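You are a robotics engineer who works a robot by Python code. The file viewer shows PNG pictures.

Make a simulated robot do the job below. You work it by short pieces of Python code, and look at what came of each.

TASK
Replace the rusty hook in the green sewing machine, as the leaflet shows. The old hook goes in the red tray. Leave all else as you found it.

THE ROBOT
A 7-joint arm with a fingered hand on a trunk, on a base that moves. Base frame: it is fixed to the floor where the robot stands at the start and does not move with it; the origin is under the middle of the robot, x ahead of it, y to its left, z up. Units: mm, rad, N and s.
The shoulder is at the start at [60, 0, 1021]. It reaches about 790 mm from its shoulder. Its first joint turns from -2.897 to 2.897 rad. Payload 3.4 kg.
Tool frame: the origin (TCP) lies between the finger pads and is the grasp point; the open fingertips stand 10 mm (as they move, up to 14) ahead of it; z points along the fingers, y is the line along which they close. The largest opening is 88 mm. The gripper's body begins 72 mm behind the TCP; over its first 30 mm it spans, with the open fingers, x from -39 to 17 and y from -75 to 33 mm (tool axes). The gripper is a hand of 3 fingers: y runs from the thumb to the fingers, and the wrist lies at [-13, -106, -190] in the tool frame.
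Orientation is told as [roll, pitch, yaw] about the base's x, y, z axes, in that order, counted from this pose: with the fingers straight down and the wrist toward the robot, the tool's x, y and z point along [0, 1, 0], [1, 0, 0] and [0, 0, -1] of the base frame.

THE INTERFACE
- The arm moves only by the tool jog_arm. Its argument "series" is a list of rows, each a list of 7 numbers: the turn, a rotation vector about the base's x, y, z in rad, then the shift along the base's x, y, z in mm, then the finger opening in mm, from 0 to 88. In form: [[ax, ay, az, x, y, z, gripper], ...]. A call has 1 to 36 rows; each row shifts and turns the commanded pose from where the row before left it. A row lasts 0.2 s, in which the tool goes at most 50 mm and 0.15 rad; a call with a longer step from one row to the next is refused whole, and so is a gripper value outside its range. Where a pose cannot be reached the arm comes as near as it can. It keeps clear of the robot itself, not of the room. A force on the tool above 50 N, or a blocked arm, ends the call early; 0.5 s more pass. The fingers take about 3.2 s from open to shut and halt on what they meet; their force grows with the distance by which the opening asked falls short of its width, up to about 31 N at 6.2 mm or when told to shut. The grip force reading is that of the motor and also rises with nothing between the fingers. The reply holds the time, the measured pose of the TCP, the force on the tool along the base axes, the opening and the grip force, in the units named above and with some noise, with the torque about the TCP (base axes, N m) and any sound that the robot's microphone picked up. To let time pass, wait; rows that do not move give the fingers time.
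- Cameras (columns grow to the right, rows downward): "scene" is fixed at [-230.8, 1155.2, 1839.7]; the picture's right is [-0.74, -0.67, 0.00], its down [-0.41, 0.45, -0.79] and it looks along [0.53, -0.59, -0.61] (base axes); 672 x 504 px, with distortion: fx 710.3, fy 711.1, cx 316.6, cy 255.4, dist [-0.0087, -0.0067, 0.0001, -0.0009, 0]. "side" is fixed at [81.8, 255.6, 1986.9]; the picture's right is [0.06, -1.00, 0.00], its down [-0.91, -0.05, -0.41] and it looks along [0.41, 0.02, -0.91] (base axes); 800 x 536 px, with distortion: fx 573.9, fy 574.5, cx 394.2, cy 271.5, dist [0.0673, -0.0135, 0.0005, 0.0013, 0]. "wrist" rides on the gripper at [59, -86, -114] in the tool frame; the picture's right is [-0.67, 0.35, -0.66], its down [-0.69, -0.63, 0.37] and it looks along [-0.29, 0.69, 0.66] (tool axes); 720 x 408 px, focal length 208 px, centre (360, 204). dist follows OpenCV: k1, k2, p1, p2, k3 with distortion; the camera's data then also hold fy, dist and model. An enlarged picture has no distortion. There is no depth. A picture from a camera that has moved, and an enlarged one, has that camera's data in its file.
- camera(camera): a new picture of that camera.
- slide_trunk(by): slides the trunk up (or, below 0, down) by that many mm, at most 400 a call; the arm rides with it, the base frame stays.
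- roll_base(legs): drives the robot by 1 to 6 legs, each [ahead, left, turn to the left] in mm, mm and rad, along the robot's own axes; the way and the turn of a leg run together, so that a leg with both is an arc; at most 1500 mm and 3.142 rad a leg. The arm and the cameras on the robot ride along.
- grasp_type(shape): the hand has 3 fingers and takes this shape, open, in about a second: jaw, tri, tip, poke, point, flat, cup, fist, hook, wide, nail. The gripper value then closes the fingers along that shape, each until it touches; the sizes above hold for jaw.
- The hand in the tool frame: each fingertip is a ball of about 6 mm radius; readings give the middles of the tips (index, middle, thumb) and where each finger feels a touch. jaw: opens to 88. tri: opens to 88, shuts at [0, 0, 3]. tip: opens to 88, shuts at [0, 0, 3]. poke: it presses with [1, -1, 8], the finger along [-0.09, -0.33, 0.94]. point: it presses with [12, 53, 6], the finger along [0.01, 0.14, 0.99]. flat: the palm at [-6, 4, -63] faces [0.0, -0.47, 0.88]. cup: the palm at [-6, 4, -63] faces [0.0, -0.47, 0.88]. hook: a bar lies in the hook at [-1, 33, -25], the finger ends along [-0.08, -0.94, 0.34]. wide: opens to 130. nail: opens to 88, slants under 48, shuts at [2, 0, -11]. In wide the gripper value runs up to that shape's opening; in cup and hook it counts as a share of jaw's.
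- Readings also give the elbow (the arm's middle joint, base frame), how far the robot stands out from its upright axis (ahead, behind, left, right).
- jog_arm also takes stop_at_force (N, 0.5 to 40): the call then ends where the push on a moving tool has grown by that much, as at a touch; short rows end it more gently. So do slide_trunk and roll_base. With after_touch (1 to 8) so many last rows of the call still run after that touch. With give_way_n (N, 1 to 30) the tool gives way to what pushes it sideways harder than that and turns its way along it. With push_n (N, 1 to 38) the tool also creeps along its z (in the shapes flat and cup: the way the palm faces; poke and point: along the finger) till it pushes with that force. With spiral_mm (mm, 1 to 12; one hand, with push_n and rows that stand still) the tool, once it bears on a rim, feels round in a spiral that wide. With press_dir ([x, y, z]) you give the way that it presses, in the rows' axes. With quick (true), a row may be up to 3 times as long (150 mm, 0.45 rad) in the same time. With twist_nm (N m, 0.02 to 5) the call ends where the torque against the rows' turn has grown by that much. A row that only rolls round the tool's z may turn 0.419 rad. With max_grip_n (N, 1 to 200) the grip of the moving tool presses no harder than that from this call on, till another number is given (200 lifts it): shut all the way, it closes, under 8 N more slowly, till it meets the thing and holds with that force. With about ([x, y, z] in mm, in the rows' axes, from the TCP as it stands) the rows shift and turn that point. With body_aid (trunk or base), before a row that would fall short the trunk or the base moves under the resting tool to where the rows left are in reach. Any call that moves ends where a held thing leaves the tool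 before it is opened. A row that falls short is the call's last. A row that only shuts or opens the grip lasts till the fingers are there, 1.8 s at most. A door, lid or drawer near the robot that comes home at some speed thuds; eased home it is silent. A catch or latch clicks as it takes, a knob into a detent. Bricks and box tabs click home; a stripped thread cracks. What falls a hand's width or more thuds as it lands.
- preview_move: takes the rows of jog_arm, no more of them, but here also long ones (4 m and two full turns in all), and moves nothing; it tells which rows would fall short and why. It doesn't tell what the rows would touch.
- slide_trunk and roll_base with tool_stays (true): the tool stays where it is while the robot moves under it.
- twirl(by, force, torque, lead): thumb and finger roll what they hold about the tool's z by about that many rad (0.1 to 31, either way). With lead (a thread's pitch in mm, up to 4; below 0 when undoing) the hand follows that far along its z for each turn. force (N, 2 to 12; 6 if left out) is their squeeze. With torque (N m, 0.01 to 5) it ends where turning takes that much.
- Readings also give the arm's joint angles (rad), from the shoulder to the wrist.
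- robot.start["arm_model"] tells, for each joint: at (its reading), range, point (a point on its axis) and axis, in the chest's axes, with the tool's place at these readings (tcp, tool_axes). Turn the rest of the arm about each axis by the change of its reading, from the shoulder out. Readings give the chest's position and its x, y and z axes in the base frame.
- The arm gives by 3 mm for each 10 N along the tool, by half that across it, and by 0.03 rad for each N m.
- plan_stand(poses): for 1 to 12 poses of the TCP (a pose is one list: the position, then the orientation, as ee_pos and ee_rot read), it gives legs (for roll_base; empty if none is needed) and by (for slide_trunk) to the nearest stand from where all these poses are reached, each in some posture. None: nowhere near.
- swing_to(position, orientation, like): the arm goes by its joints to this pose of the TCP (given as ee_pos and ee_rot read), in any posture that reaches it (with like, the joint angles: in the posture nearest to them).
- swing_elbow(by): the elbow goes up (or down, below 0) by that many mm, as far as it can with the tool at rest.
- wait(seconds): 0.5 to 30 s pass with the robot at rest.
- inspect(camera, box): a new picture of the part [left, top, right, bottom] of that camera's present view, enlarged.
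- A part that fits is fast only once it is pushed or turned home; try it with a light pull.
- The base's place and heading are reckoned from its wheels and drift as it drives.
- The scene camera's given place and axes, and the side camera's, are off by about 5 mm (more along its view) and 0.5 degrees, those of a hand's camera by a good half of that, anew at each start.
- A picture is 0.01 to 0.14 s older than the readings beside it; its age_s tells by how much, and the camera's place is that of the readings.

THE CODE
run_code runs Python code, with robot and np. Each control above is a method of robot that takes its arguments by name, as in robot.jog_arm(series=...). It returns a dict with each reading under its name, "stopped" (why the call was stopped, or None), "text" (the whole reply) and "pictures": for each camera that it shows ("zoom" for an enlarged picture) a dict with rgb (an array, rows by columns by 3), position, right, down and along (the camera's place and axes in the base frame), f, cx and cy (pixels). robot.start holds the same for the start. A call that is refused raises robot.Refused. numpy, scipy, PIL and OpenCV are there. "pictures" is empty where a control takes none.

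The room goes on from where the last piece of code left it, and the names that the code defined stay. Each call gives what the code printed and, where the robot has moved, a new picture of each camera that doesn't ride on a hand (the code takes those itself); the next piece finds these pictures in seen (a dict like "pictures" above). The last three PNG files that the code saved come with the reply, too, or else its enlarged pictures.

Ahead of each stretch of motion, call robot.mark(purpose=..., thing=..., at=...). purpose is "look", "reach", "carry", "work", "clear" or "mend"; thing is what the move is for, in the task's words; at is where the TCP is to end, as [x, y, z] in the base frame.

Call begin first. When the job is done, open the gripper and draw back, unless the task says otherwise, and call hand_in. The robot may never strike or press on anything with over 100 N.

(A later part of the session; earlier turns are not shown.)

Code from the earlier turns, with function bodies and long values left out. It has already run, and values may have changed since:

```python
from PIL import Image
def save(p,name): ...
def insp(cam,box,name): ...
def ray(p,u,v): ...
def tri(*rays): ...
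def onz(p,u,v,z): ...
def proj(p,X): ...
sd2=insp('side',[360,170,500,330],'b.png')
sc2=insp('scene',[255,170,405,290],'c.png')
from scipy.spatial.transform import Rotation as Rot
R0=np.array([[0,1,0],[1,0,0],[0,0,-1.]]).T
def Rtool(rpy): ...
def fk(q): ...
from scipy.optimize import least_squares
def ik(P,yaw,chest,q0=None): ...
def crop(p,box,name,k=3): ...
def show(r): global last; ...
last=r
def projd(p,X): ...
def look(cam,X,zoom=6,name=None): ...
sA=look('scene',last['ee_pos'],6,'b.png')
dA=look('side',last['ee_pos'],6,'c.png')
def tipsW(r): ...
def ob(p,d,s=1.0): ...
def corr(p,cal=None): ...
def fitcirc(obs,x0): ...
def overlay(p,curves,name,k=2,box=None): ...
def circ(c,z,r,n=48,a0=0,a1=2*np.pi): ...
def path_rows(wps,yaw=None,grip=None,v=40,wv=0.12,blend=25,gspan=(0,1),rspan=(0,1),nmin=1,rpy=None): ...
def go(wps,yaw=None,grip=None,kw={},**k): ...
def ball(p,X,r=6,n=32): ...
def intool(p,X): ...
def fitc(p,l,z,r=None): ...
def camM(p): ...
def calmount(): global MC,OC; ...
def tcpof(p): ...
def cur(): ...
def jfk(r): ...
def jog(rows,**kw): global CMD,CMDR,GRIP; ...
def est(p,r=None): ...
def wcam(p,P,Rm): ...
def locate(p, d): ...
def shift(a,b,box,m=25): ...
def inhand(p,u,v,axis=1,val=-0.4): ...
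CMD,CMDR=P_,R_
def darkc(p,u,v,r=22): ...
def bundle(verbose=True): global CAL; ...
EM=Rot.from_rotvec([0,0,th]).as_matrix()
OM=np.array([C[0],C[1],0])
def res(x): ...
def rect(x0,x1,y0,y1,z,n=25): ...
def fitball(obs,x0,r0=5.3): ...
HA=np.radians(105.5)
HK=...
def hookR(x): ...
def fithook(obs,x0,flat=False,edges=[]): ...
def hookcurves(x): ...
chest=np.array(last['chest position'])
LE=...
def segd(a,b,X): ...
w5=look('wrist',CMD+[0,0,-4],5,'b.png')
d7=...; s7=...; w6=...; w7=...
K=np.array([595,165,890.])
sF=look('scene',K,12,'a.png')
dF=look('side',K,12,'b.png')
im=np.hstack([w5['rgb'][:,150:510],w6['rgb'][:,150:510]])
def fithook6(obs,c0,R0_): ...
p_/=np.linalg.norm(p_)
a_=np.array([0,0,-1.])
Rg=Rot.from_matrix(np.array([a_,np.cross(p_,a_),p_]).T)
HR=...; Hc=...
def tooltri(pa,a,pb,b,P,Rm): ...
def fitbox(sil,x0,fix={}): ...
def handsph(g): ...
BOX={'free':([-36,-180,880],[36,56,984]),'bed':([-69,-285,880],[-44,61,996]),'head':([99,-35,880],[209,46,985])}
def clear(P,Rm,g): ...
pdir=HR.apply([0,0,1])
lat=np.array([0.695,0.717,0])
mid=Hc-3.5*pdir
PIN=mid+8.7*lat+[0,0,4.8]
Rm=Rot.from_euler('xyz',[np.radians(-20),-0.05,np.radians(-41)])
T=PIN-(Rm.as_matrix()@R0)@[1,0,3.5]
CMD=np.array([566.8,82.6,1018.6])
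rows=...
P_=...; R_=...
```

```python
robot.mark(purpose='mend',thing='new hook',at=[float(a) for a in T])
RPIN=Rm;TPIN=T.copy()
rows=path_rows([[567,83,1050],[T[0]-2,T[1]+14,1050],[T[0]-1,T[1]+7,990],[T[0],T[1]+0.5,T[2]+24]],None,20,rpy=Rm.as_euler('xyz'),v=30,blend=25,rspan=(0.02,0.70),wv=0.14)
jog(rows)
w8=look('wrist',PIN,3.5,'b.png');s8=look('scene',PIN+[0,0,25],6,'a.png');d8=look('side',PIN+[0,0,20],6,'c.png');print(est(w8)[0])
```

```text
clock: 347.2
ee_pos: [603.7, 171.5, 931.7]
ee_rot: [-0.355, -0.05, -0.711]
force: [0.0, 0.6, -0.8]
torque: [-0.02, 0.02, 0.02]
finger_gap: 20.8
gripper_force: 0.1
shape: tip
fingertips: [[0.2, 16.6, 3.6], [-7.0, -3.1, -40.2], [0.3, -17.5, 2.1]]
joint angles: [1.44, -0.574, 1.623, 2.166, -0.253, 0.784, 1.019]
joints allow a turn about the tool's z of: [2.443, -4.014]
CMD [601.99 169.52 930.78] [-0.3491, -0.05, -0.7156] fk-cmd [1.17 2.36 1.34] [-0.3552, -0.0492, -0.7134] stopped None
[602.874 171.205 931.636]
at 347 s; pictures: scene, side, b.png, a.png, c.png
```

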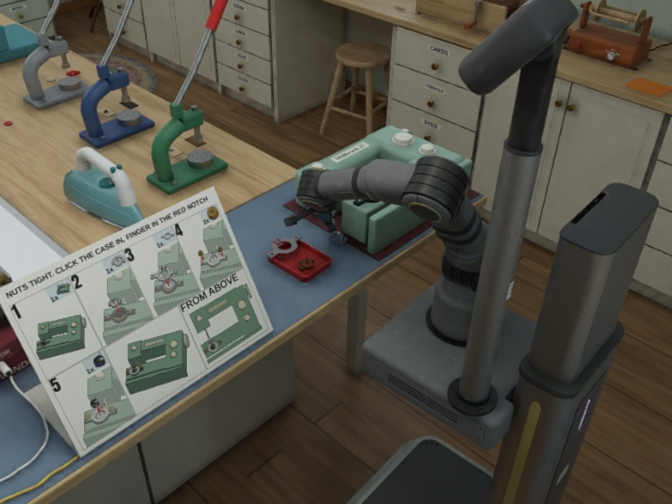

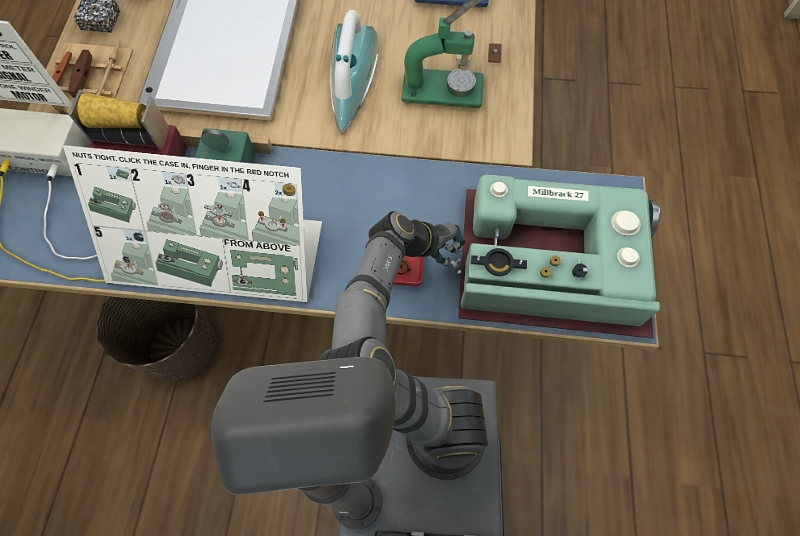

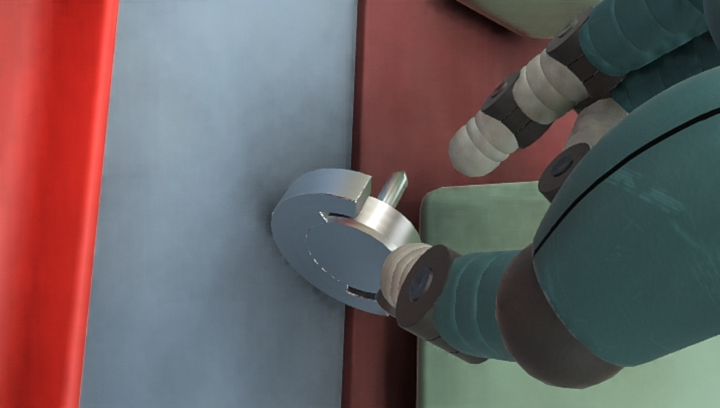

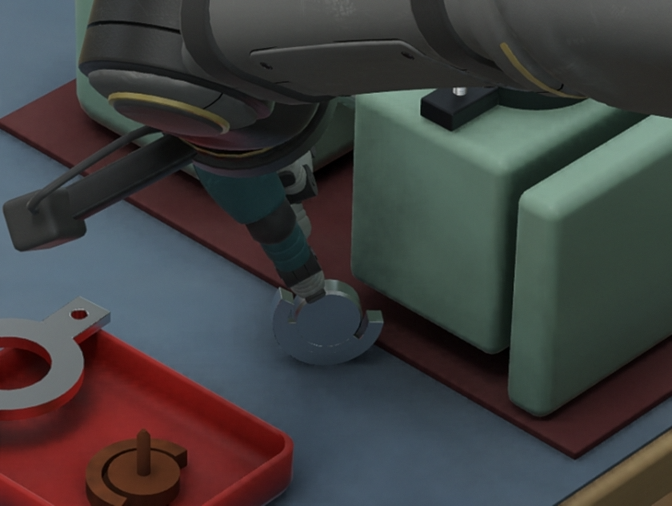

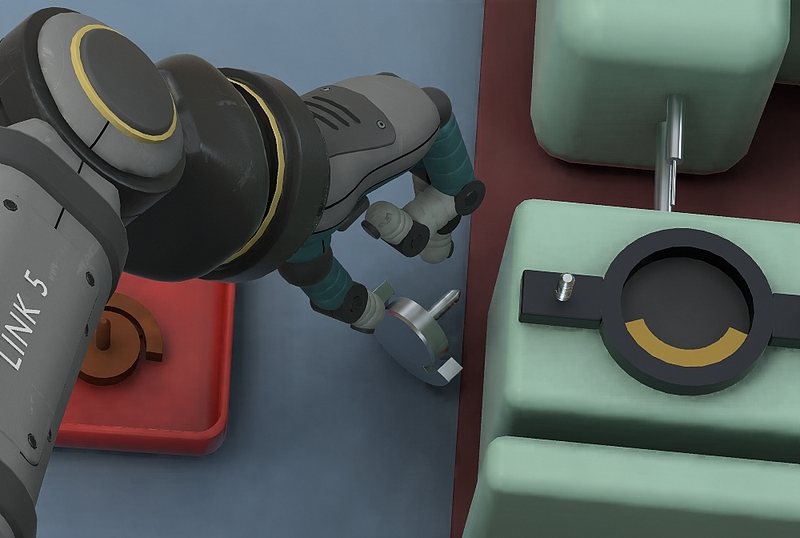

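```python
P_,R_=est(w8);w8c=wcam(w8,P_,R_);print(last['elbow'])
for n in ('top','Loutb','Linb','Lout'): print(n,proj(corr(w8c),Hc+HR.apply(HK[n])))
Hc,HR=fithook6([(dF,dict(top=(518,192),Lout=(371,170),Loutb=(341,196),Linb=(358,223),Lin=(388,197),Rin=(504,326),Rout=(525,349),Routb=(496,377),Rinb=(474,353))),(sF,dict(Loutb=(190,177),Linb=(214,188),Lout=(187,156),Routb=(394,225),Rinb=(365,224),Rout=(389,201),Rin=(361,200))),(w8c,dict(top=(403.5,172.5),Lout=(371.5,176),Loutb=(355,203),Linb=(356,216)))],Hc,HR)
pdir=HR.apply([0,0,1]);mid=Hc-3.5*pdir;PIN=mid+8.7*lat+[0,0,4.8];T=PIN-(RPIN.as_matrix()@R0)@[1,0,3.3];print(T)
CMD=0.75*P_+0.25*CMD
go([T],None,20,v=7,kw=dict(stop_at_force=4))
w9=look('wrist',PIN,4,'b.png');s9=look('scene',PIN+[0,0,10],10,'a.png');d9=look('side',PIN+[0,0,10],10,'c.png');print(est(w9)[0])
```

```text
[266.9, 314.6, 1238.2]
top [401.951 173.687]
Loutb [352.642 200.136]
Linb [351.61  216.541]
Lout [368.965 176.391]
[598.378 160.081 898.771] arc [ 0.264  0.198 -0.944] post [ 0.718 -0.693  0.055] 1.4721712334649277
[601.905 169.001 906.816]
clock: 348.9
ee_pos: [602.0, 169.3, 905.1]
ee_rot: [-0.353, -0.048, -0.713]
force: [-0.2, -0.8, -0.6]
torque: [-0.01, -0.01, 0.03]
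finger_gap: 20.8
gripper_force: 0.0
shape: tip
fingertips: [[0.2, 16.6, 3.6], [-7.0, -3.1, -40.2], [0.3, -17.5, 2.1]]
joint angles: [1.518, -0.618, 1.716, 2.194, -0.223, 0.71, 1.045]
joints allow a turn about the tool's z of: [2.443, -4.189]
CMD [601.9  169.   906.82] [-0.3491, -0.05, -0.7156] fk-cmd [ 1.22  1.36 -0.8 ] [-0.3547, -0.0484, -0.7129] stopped None
[602.293 169.295 904.968]
at 349 s; pictures: scene, side, b.png, a.png, c.png
```

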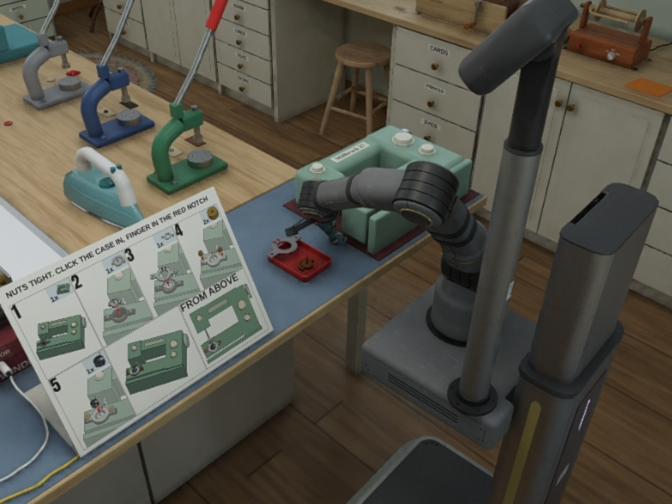

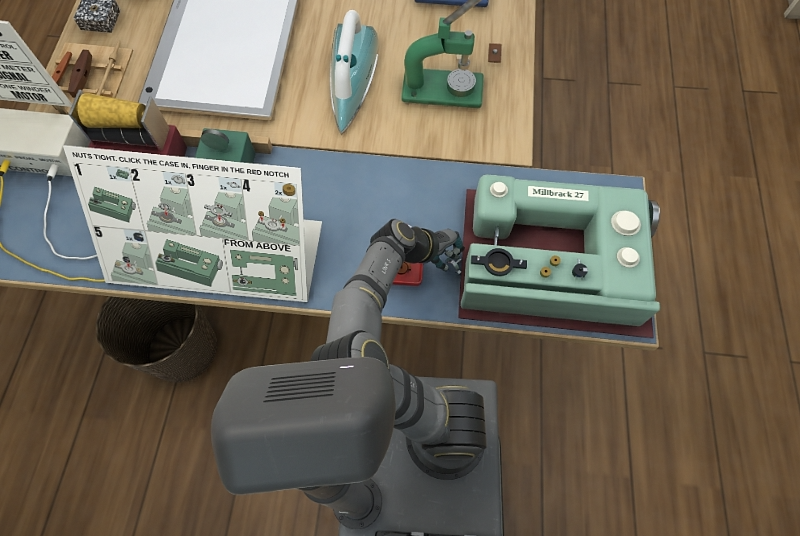

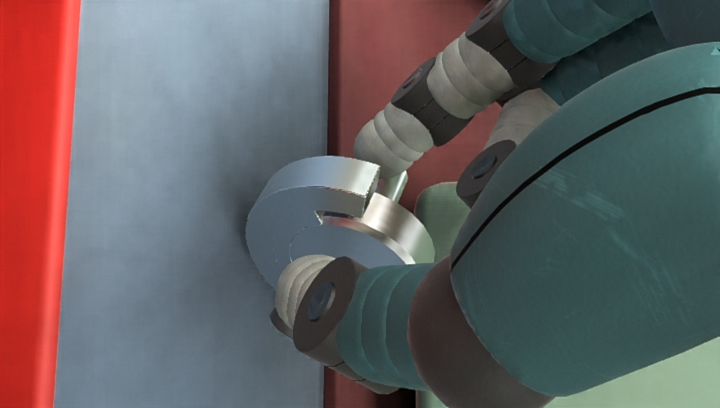

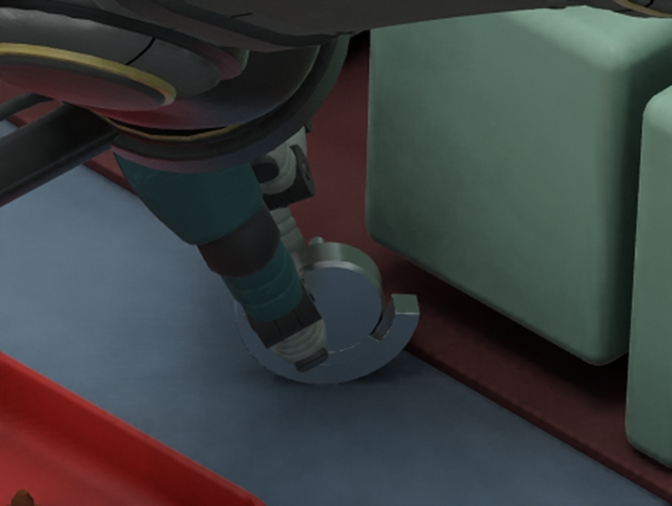

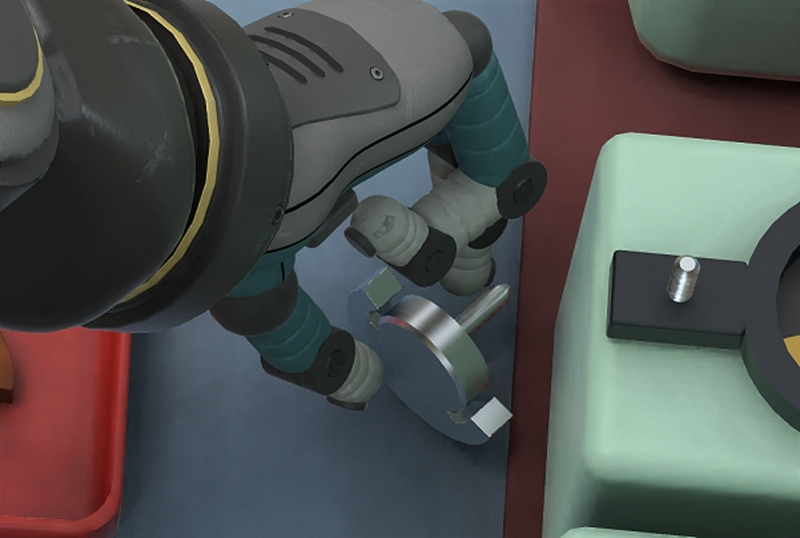

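```python
jog([[0,0,0,0,0,1.0,20]]+[[0,0,0,0,0,0,0]]*3,max_grip_n=7)
wa=look('wrist',PIN,4,'b.png');sa=look('scene',PIN+[0,0,10],10,'a.png');da=look('side',PIN+[0,0,10],10,'c.png');print(est(wa)[0])
```

```text
clock: 350.9
ee_pos: [601.9, 169.4, 907.7]
ee_rot: [-0.353, -0.048, -0.713]
force: [-0.1, -0.4, 0.0]
mean force: [0.2, -0.17, 0.04]
torque: [-0.02, 0.01, 0.01]
finger_gap: 3.5
gripper_force: 6.8
shape: tip
fingertips: [[2.6, 4.4, 4.0], [-6.0, -3.5, -44.6], [0.0, -11.4, 2.5]]
touch: [[1.3, 1.3, 4.3], -, [1.1, -5.9, 1.3]]
joint angles: [1.51, -0.614, 1.707, 2.196, -0.225, 0.714, 1.044]
joints allow a turn about the tool's z of: [2.443, -4.189]
CMD [601.9  169.   907.82] [-0.3491, -0.05, -0.7156] fk-cmd [ 0.33  0.98 -0.36] [-0.3543, -0.0477, -0.7144] stopped None
[602.003 169.241 907.438]
at 351 s; pictures: scene, side, b.png, a.png, c.png
```

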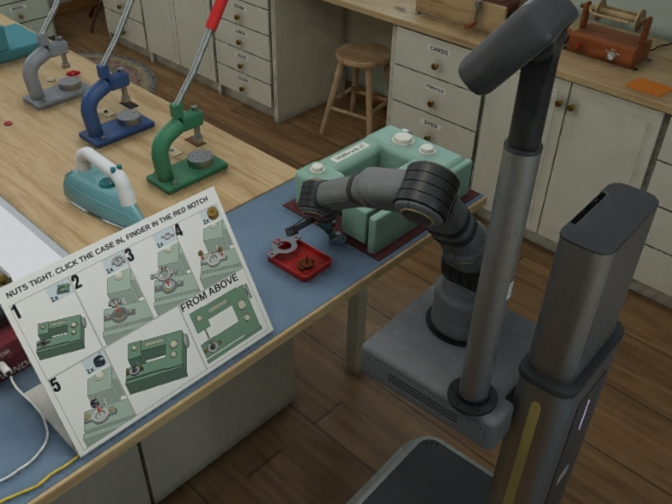

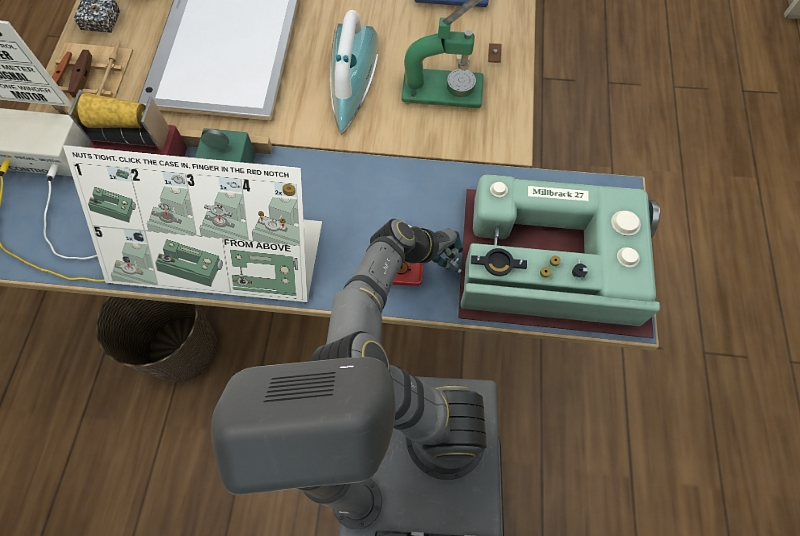

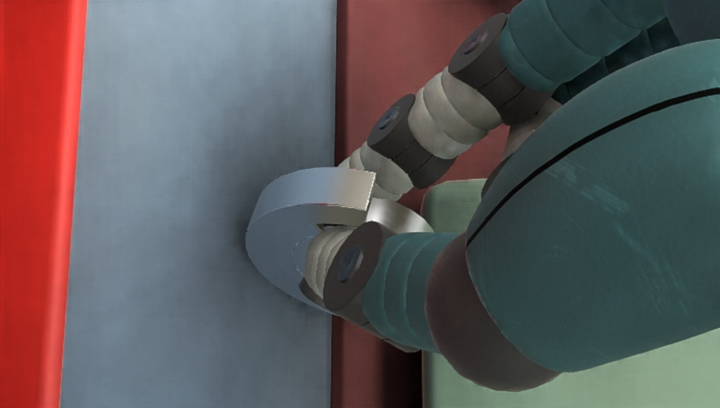

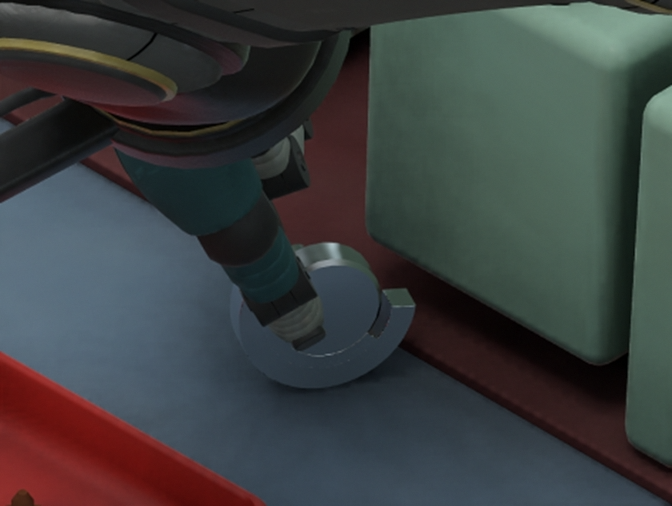

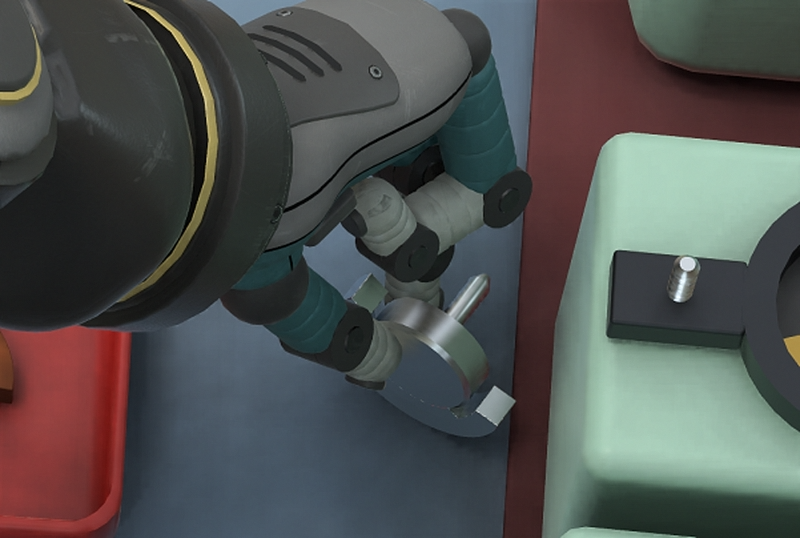

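```python
robot.mark(purpose='mend',thing='new hook',at=[768,232,909])
rows=path_rows([[606,176,936],[690,190,938],[768,232,934],[768,232,914]],None,0,rpy=[0,-0.36,np.radians(-36)],v=20,blend=20,rspan=(0.45,0.92))
pv=robot.preview_move(series=rows);print(len(rows),pv['text'])
P_,R_=cur();mins=[]
for i,r_ in enumerate(rows):
    P_=P_+r_[3:6];R_=Rot.from_rotvec(r_[:3])*R_;c_=clear(P_,R_,8);mins.append(min([v[0] if isinstance(v,tuple) else v for v in c_.values()]))
print(mins,c_)
if 'every row is in reach' in pv['text'] and min(mins)>5:
    jog(rows)
    K=np.array([762,232,895.])
    wb=look('wrist',CMD+[0,0,-5],4,'b.png');sb=look('scene',K,10,'a.png');db=look('side',K,10,'c.png');print(est(wb)[0])
```

```text
15 every row is in reach
fingertips at the last pose, as now bent (base frame): [[774.0, 230.0, 911.0], [749.0, 237.0, 954.0], [760.0, 237.0, 907.0]]
[9.9, 12.5, 19.4, 32.4, 29.5, 29.0, 26.7, 22.3, 22.0, 31.1, 39.7, 41.4, 36.1, 26.9, 20.8] {'free': (123.0, 15.0), 'bed': (150.4, 16.0), 'head': (83.9, 5.0), 'tray': (44.9, 11.0), 'table': (20.8, 9.0), 'leaf': 80}
clock: 354.8
ee_pos: [768.7, 231.8, 913.3]
ee_rot: [-0.003, -0.365, -0.628]
force: [-0.6, -0.5, 0.7]
torque: [0.01, 0.0, 0.01]
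finger_gap: 4.1
gripper_force: 7.0
shape: tip
fingertips: [[1.6, 4.4, 4.4], [-7.3, -2.0, -48.5], [-0.4, -10.4, 1.9]]
touch: [[1.2, 1.9, 2.9], -, [-0.3, -6.3, 1.4]]
joint angles: [1.826, -0.946, 1.908, 1.838, -0.079, 0.335, 1.241]
joints allow a turn about the tool's z of: [1.92, -0.873]
CMD [768. 232. 914.] [-0.0, -0.36, -0.6283] fk-cmd [ 1.39  1.51 -0.84] [-0.0041, -0.364, -0.6245] stopped None
[768.602 232.161 913.406]
at 355 s; pictures: scene, side, b.png, a.png, c.png
```

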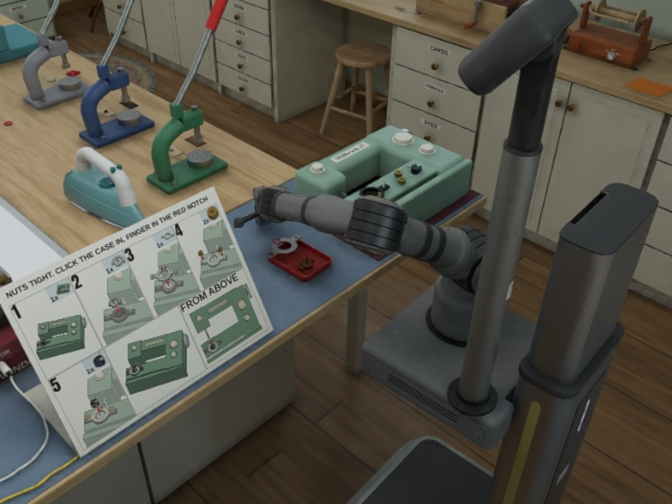

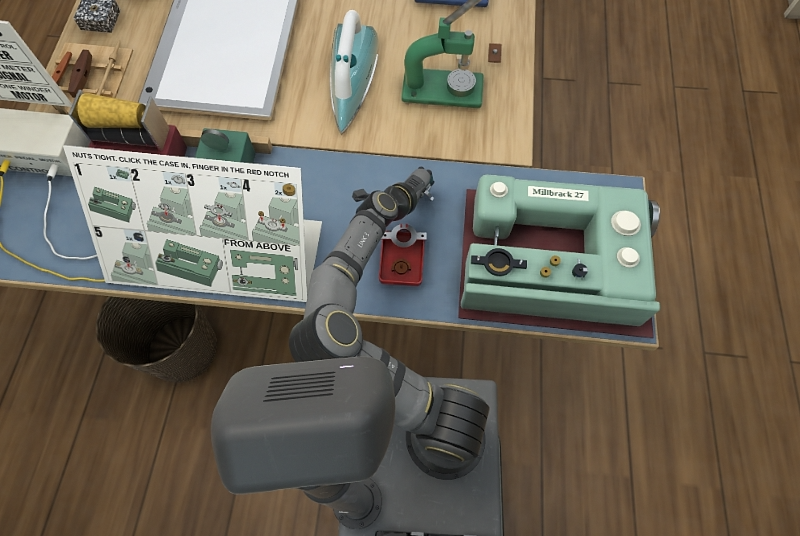

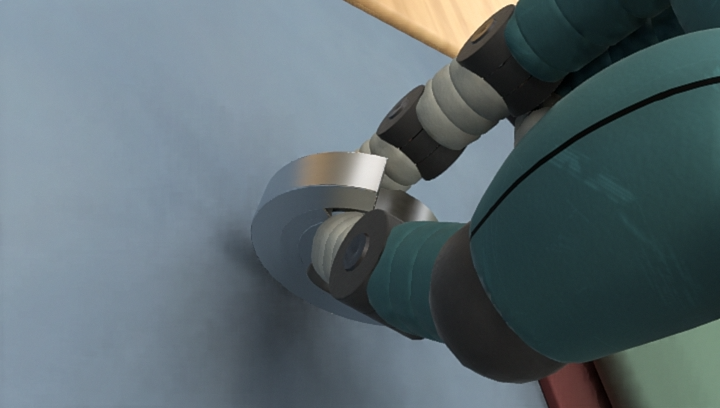

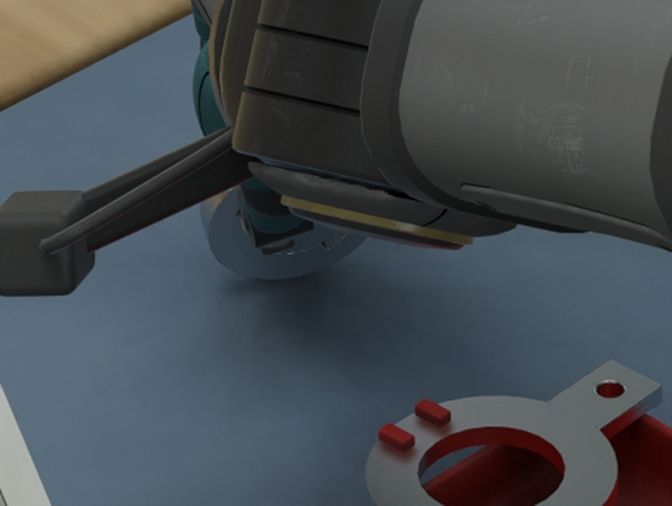

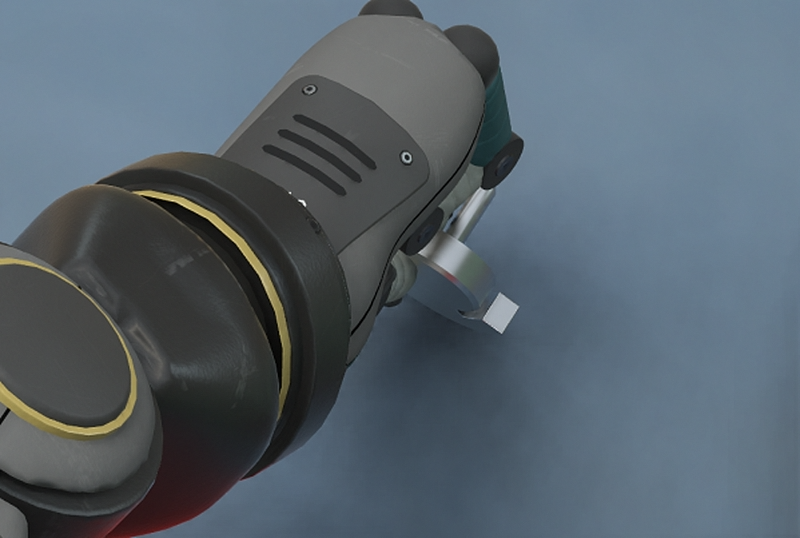

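```python
P_,R_=est(wb);wbc=wcam(wb,P_,R_);print(last['elbow'])
Hc,HR=fithook6([(db,dict(top=(492,188),Rin=(499,292),Rout=(519,307),Routb=(502,334),Rinb=(482,319))),(wbc,dict(Lout=(387,158.5),Loutb=(378,191),Linb=(374,209)))],[766,226,902],HR)
rim=Hc+HR.apply(circ([0,0],-7,21,60,-HA,HA));zb=rim[:,2].min();print(zb)
dz=zb-878.3
if 0<dz<10 and HR.apply([0,0,1])[2]>0.33:
    jog([[0,0,0,0,0,-dz*f,0] for f in (0.4,0.3,0.2,0.1)]+[[0,0,0,0,0,0,0]]*2,stop_at_force=4)
    jog([[0,0,0,0,0,0,30],[0,0,0,0,0,0,30]])
    wc=look('wrist',CMD+[0,0,-5],3.5,'b.png');sc_=look('scene',K,10,'a.png');dc=look('side',K,10,'c.png');print(est(wc)[0])
```

```text
[339.3, 373.6, 1163.5]
[768.739 224.096 903.763] arc [ 0.437  0.433 -0.788] post [ 0.844 -0.501  0.193] 1.629440470678664
881.8112816519914
at 355 s; pictures: none, as the robot has not moved
```

```python
Rn=Rot.from_euler('xyz',[0,-0.66,np.radians(-36)]);dR=Rn*CMDR.inv()
rim2=P_+dR.apply(rim-P_);dz=rim2[:,2].min()-878.8;print(dz,dR.apply(HR.apply([0,0,1])))
T=CMD+[0,0,-dz];print(clear(T,Rn,34))
rows=path_rows([T],None,0,rpy=Rn.as_euler('xyz'),v=2,wv=0.08)+[[0,0,0,0,0,0,0]]*2
pv=robot.preview_move(series=rows);print(pv['text'])
if 'every row is in reach' in pv['text']:
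    jog(rows,stop_at_force=5);print(last['elbow'])
    if not last['stopped']: jog([[0,0,0,0,0,0,34],[0,0,0,0,0,0,34]])
    wc=look('wrist',CMD+[0,0,-5],3.5,'b.png');sc_=look('scene',K,10,'a.png');dc=look('side',K,10,'c.png');print(est(wc)[0])
```

```text
5.015414064546917 [ 0.762 -0.442  0.473]
{'free': (126.6, 15.0), 'bed': (148.4, 16.0), 'head': (89.2, 5.0), 'tray': (21.6, 15.0), 'table': (5.3, 9.0), 'leaf': 63}
every row is in reach
fingertips at the last pose, as now bent (base frame): [[774.0, 229.0, 908.0], [738.0, 245.0, 945.0], [762.0, 235.0, 900.0]]
clock: 356.8
ee_pos: [768.5, 232.2, 909.2]
ee_rot: [-0.006, -0.665, -0.626]
force: [-0.4, -0.6, -0.7]
mean force: [-0.13, -0.05, -0.37]
torque: [0.01, 0.0, -0.01]
finger_gap: 2.5
gripper_force: 6.9
shape: tip
fingertips: [[1.2, 5.9, 3.9], [-7.3, -2.0, -48.5], [0.4, -11.2, 2.3]]
touch: [[1.1, 1.8, 3.9], -, [1.6, -6.4, 2.6]]
joint angles: [1.649, -1.384, 1.761, 1.922, 0.003, 0.232, 1.51]
joints allow a turn about the tool's z of: [2.443, -5.411]
CMD [768.   232.   908.98] [-0.0, -0.66, -0.6283] fk-cmd [ 0.99  0.59 -0.21] [-0.0053, -0.6643, -0.6255] stopped None
[307.5, 423.7, 1061.7]
clock: 358.4
ee_pos: [768.5, 232.1, 909.2]
ee_rot: [-0.006, -0.665, -0.626]
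force: [0.3, -0.2, -0.9]
mean force: [-0.28, 0.04, -0.19]
torque: [0.0, 0.03, -0.01]
finger_gap: 36.6
gripper_force: 0.1
shape: tip
fingertips: [[0.1, 22.9, 3.0], [-7.1, -3.3, -39.8], [0.1, -25.7, 3.2]]
joint angles: [1.649, -1.384, 1.761, 1.922, 0.003, 0.232, 1.508]
joints allow a turn about the tool's z of: [2.443, -5.411]
CMD [768.   232.   908.98] [-0.0, -0.66, -0.6283] fk-cmd [ 0.95  0.55 -0.23] [-0.0078, -0.6643, -0.6235] stopped None
[767.782 231.661 908.352]
at 358 s; pictures: scene, side, b.png, a.png, c.png
```

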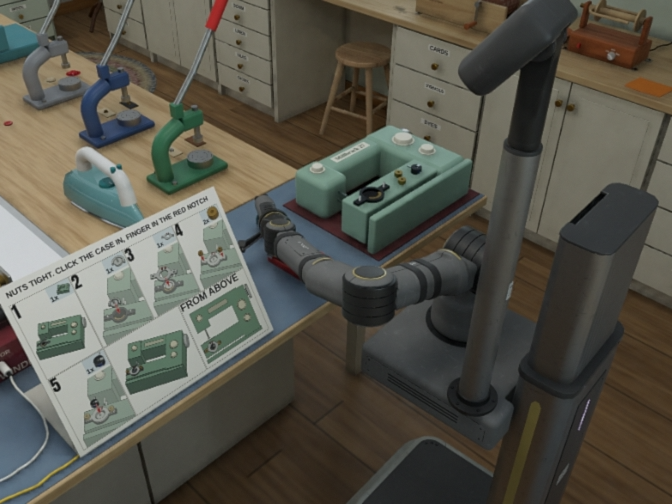

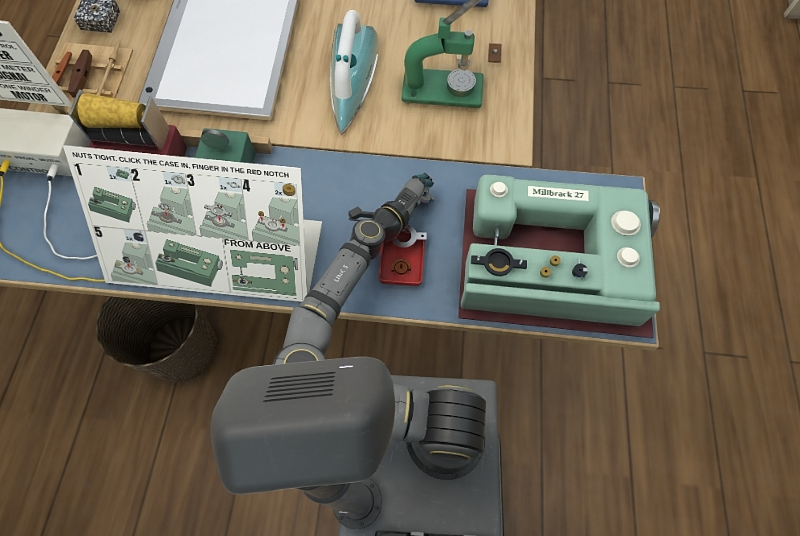

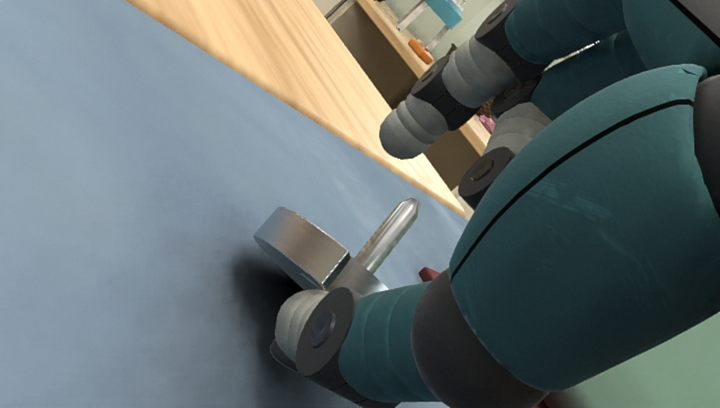

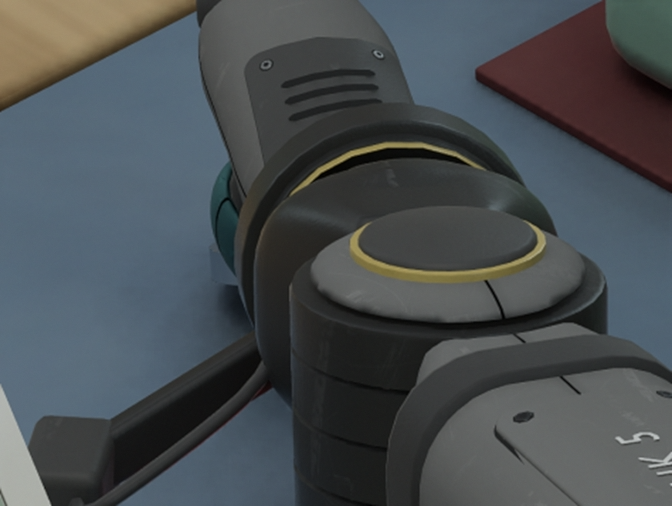

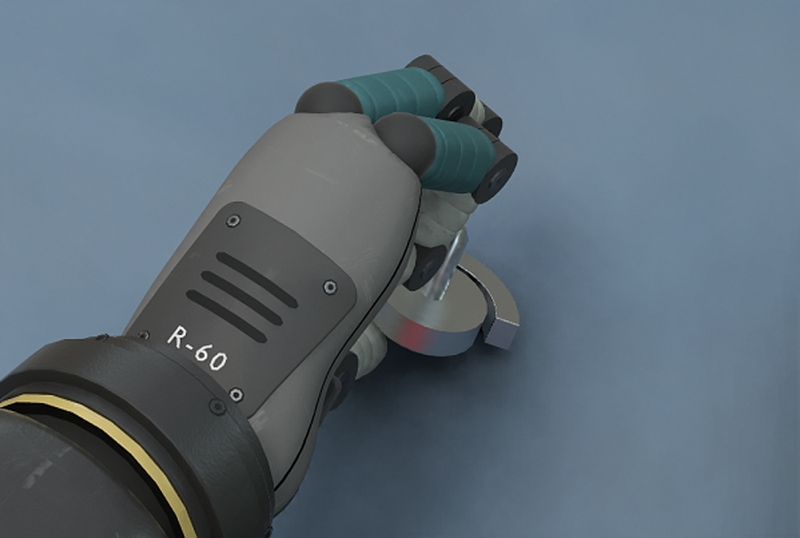

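```python
robot.mark(purpose='mend',thing='new hook',at=[760,232,975])
rows=[[0,0,0,-2,1.5,0.3,34],[0,0,0,-3.2,2.4,0.7,34],[0,0,0,-3.2,2.4,1.5,34],[0,0,0,-2,1.5,4,34]]
c0=CMD.copy();CMD=CMD+np.sum(np.array(rows)[:,3:6],0)
rows+=path_rows([[756,240,945],[760,232,975]],None,54,rpy=[0,0,np.radians(-10)],v=20,blend=20,rspan=(0.15,1),gspan=(0.4,1));CMD=c0
pv=robot.preview_move(series=rows);print(len(rows),pv['text'])
if 'every row is in reach' in pv['text']:
    jog(rows);print(last['elbow'])
    K=np.array([762,232,890.])
    wd=look('wrist',K,5,'b.png');sd_=look('scene',K,10,'a.png');dd=look('side',K,10,'c.png');print(est(wd)[0])
```

```text
15 every row is in reach
fingertips at the last pose, as now bent (base frame): [[782.0, 227.0, 971.0], [756.0, 225.0, 1014.0], [734.0, 236.0, 971.0]]
clock: 362.0
ee_pos: [759.0, 231.9, 975.8]
ee_rot: [0.002, -0.004, -0.171]
force: [-0.6, 0.1, -0.6]
torque: [0.01, -0.03, 0.02]
finger_gap: 51.6
gripper_force: 0.0
shape: tip
fingertips: [[0.3, 31.9, 2.7], [-7.1, -3.3, -39.8], [0.5, -32.6, 3.2]]
joint angles: [2.428, -0.346, 2.487, 1.709, 0.021, 0.531, 0.319]
joints allow a turn about the tool's z of: [1.745, -0.175]
CMD [760. 232. 975.] [0.0, -0.0, -0.1745] fk-cmd [0.08 0.94 0.18] [0.0014, -0.0028, -0.1709] stopped None
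[353.2, 226.6, 1257.3]
[759.1   231.725 975.379]
at 362 s; pictures: scene, side, b.png, a.png, c.png
```

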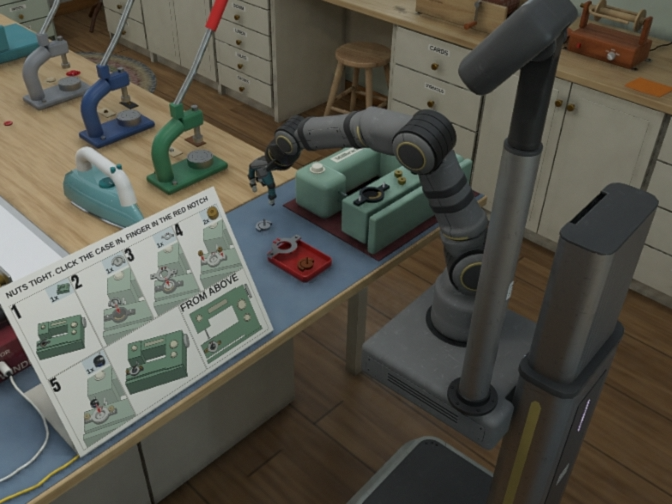

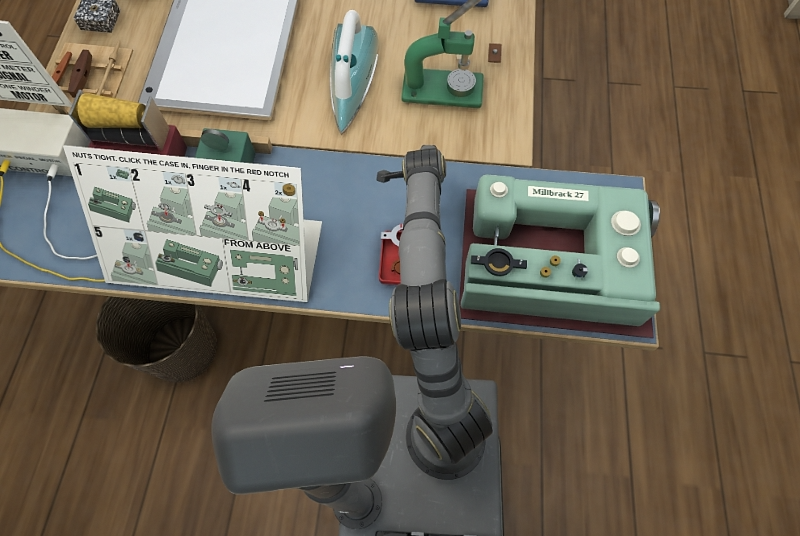

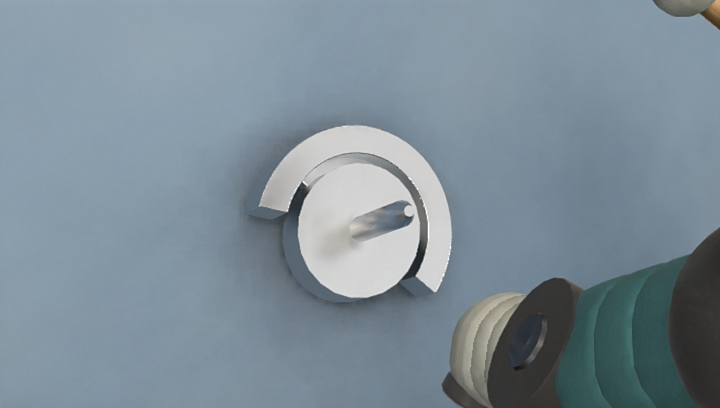

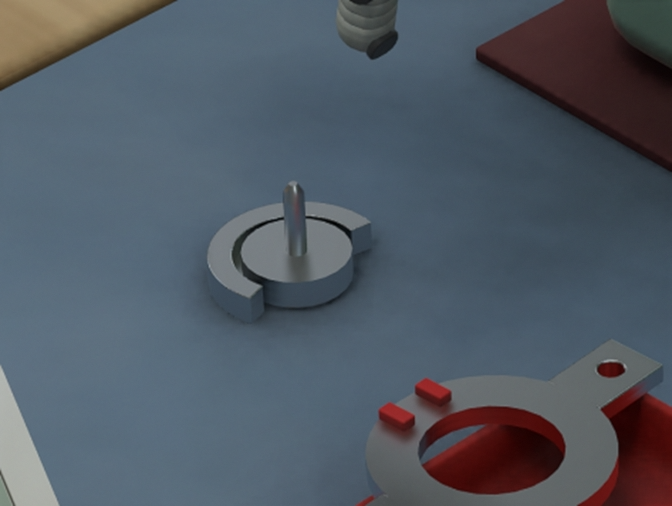

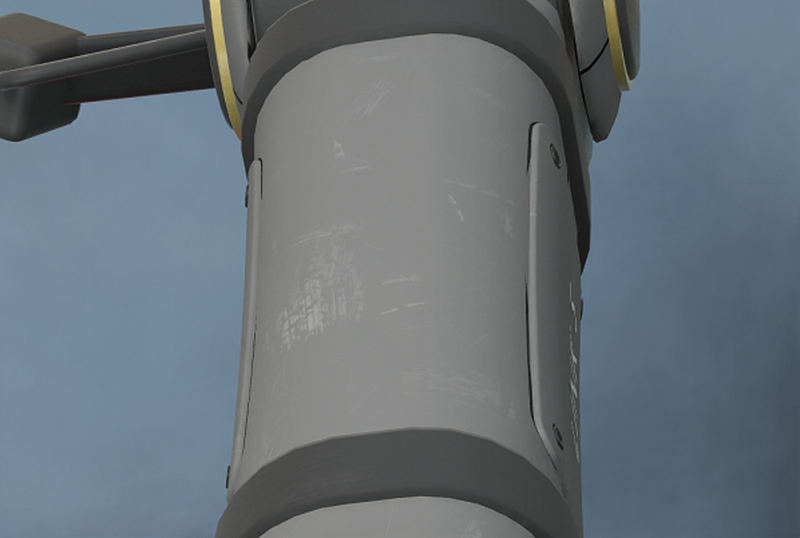

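```python
P_,R_=est(wd);wdc=wcam(wd,P_,R_)
NH=fithook([(wdc,dict(top=(409,211),Lout=(260,205),Lin=(289,211.5),Rin=(416.5,275),Rout=(437,292))),(sd_,dict(top=(294,183),Lout=(250,298),Lin=(262,285),Rout=(371,222),Rin=(351,229)))],[760,232,886,0,0,0],True,[(wdc,21,0,[(356,125),(452,240)]),(wdc,13,0,[(298,230),(358,163),(360,297)])])
overlay(wdc,hookcurves(NH),'a.png',3,(230,110,480,320))
psi=NH[3]+np.pi/2;print(np.degrees(psi))
tx=np.array([-np.sin(psi),np.cos(psi)]);ty=np.array([np.cos(psi),np.sin(psi)])
T_=NH[:2]-0.3*tx+1.0*ty
rows=path_rows([[T_[0],T_[1],925]],np.degrees(psi),54,wv=0.14);print(robot.preview_move(series=rows)['text'])
q0=np.array(last['joint angles'])
q1,e,pts=ik([T_[0],T_[1],950],psi,chest,np.array([0,0.6,0,1.3,0.6,1.3,-1.6]));print(q1,e,pts[3])
for t in np.linspace(0,1,9):
    p,rm,pts=fk(q0+(q1-q0)*t);Rm=Rot.from_matrix(rm@R0.T);print((p+chest).round(),np.degrees(Rm.as_euler('xyz')).round(),(pts[3]+chest).round(),clear(p+chest,Rm,54))
print(clear(np.array([T_[0],T_[1],889]),Rot.from_euler('z',psi),54))
```

```text
hook [763.759 228.103 886.481] yaw 1.1 tilt [-0. -0.] rms 1.61
91.09314898945745
every row is in reach
fingertips at the last pose, as now bent (base frame): [[763.0, 260.0, 921.0], [771.0, 226.0, 964.0], [764.0, 195.0, 921.0]]
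[ 0.481  0.97   0.858  0.957 -0.031  1.375 -1.503] 0.005457119159085961 [ 468.748   85.411 1149.107]
[760. 227. 974.] [  0.  -0. -10.] [ 355.  226. 1256.] {'free': (133.7, 15.0), 'bed': (169.9, 16.0), 'head': (84.0, 5.0), 'tray': (64.5, 9.0), 'table': (84.5, 9.0), 'leaf': 125}
[ 756.  248. 1081.] [-3. -7.  3.] [ 316.  209. 1272.] {'free': (175.8, 9.0), 'bed': (225.4, 10.0), 'head': (145.7, 9.0), 'tray': (158.9, 9.0), 'table': (186.9, 9.0), 'leaf': 122}
[ 739.  247. 1165.] [ -6. -12.  14.] [ 291.  176. 1281.] {'free': (215.6, 9.0), 'bed': (250.4, 9.0), 'head': (198.6, 9.0), 'tray': (236.8, 9.0), 'table': (268.0, 9.0), 'leaf': 180}
[ 724.  227. 1215.] [ -9. -15.  25.] [ 284.  136. 1280.] {'free': (241.0, 9.0), 'bed': (268.0, 9.0), 'head': (228.7, 9.0), 'tray': (284.7, 9.0), 'table': (316.5, 9.0), 'leaf': 239}
[ 723.  199. 1225.] [-10. -15.  36.] [ 298.   96. 1269.] {'free': (242.8, 9.0), 'bed': (270.8, 9.0), 'head': (227.7, 9.0), 'tray': (297.3, 9.0), 'table': (326.5, 9.0), 'leaf': 260}
[ 737.  178. 1195.] [ -9. -13.  47.] [ 330.   65. 1250.] {'free': (221.6, 9.0), 'bed': (259.5, 9.0), 'head': (194.9, 9.0), 'tray': (275.6, 9.0), 'table': (298.3, 9.0), 'leaf': 269}
[ 756.  175. 1133.] [-8. -9. 60.] [ 375.   51. 1223.] {'free': (186.8, 9.0), 'bed': (230.7, 17.0), 'head': (134.1, 9.0), 'tray': (224.0, 9.0), 'table': (237.6, 9.0), 'leaf': 261}
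[ 769.  195. 1047.] [-5. -5. 74.] [ 424.   58. 1189.] {'free': (159.0, 9.0), 'bed': (191.3, 17.0), 'head': (63.2, 9.0), 'tray': (152.4, 9.0), 'table': (154.3, 9.0), 'leaf': 251}
[764. 229. 950.] [-0.  0. 91.] [ 469.   85. 1149.] {'free': (107.8, 17.0), 'bed': (168.2, 17.0), 'head': (61.1, 11.0), 'tray': (77.3, 0.0), 'table': (60.5, 9.0), 'leaf': 247}
{'free': (75.7, 17.0), 'bed': (151.7, 17.0), 'head': (4.6, 17.0), 'tray': (63.0, 2.0), 'table': (-0.5, 9.0), 'leaf': 267}
at 362 s; pictures: scene, side, a.png
```

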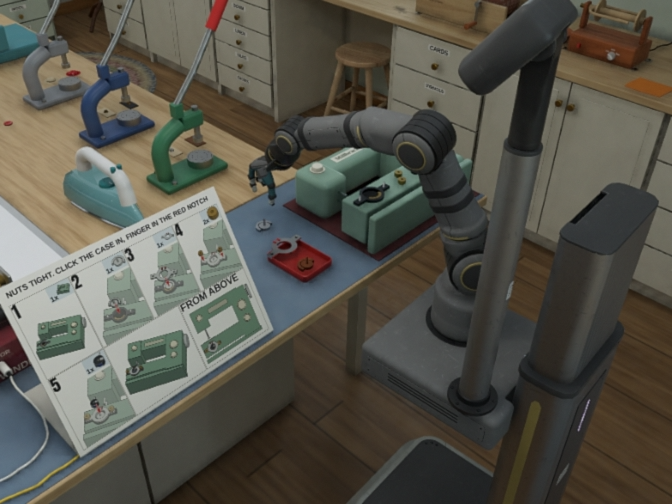

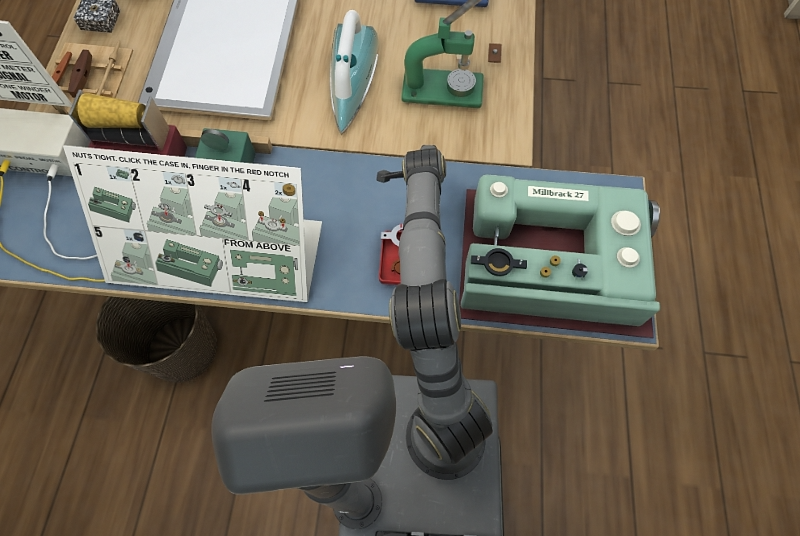

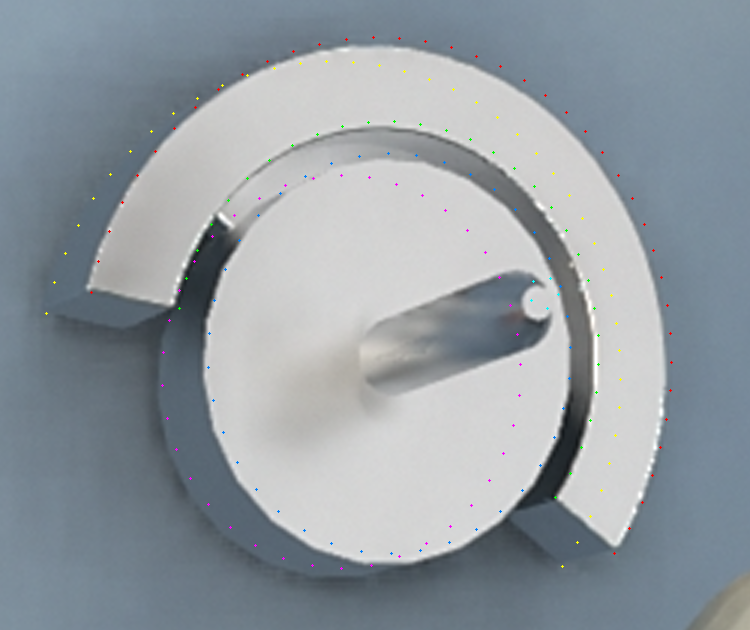

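```python
X,e=tri(ray(corr(dA),323,388),ray(corr(sA),468,62));print('cam body',intool(sA,X),e)
Pv=[735,229,1000];qv,e,pts=ik(Pv,np.radians(45),chest,np.array([-0.1,0.4,-0.05,1.5,0.55,1.0,-1.1]));print(qv,e,pts[3])
print([(fk(q0+(qv-q0)*t)[0]+chest).round().tolist() for t in np.linspace(0,1,7)])
robot.mark(purpose='mend',thing='new hook',at=[float(T_[0]),float(T_[1]),890])
r=show(robot.swing_to(position=Pv,orientation=[0,0,float(np.radians(45))],like=[float(a) for a in qv]))
CMD=np.array(Pv,float);CMDR=Rot.from_euler('z',np.radians(45))
rows=path_rows([[T_[0],T_[1],960],[T_[0],T_[1],912]],np.degrees(psi),54,v=25,wv=0.14,rspan=(0,0.85));pv=robot.preview_move(series=rows);print(pv['text'])
if 'every row is in reach' in pv['text']:
    jog(rows)
    we=look('wrist',K+[0,0,5],3.5,'b.png');se=look('scene',K+[-30,-50,55],4,'a.png');de=look('side',K,10,'c.png');print(est(we)[0])
```

```text
cam body [  64.294  -96.774 -128.183] [0.35934995985214513, 0.35934995985203105]
[ 0.643  0.377  0.728  1.603  0.278  0.798 -0.945] 0.00021517840597089184 [ 364.683  114.176 1253.064]
[[760.0, 227.0, 974.0], [754.0, 236.0, 1047.0], [743.0, 235.0, 1099.0], [735.0, 227.0, 1121.0], [734.0, 219.0, 1109.0], [736.0, 219.0, 1065.0], [735.0, 229.0, 1000.0]]
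clock: 364.9
ee_pos: [735.1, 227.3, 999.6]
ee_rot: [-0.005, 0.0, 0.785]
force: [0.5, 0.0, -0.5]
torque: [0.02, 0.02, -0.01]
finger_gap: 51.6
gripper_force: 0.0
shape: tip
fingertips: [[0.3, 31.9, 2.7], [-7.1, -3.3, -39.8], [0.5, -32.6, 3.2]]
joint angles: [0.641, 0.377, 0.714, 1.6, 0.283, 0.799, -0.953]
every row is in reach
fingertips at the last pose, as now bent (base frame): [[763.0, 261.0, 909.0], [771.0, 226.0, 952.0], [765.0, 196.0, 909.0]]
clock: 367.2
ee_pos: [764.4, 229.7, 911.4]
ee_rot: [0.003, 0.002, 1.586]
force: [0.5, -0.7, 0.0]
torque: [-0.04, -0.02, 0.02]
finger_gap: 51.6
gripper_force: 0.0
shape: tip
fingertips: [[0.3, 31.9, 2.7], [-7.1, -3.3, -39.8], [0.5, -32.6, 3.2]]
joint angles: [0.463, 0.977, 0.742, 1.019, 0.052, 1.293, -1.581]
joints allow a turn about the tool's z of: [3.491, -0.349]
CMD [764.04 229.11 912.  ] [0.0, 0.0, 1.5899] fk-cmd [ 0.67 -1.85  0.36] [0.0027, 0.0014, 1.5847] stopped None
[764.222 228.322 911.654]
at 367 s; pictures: scene, side, b.png, a.png, c.png
```

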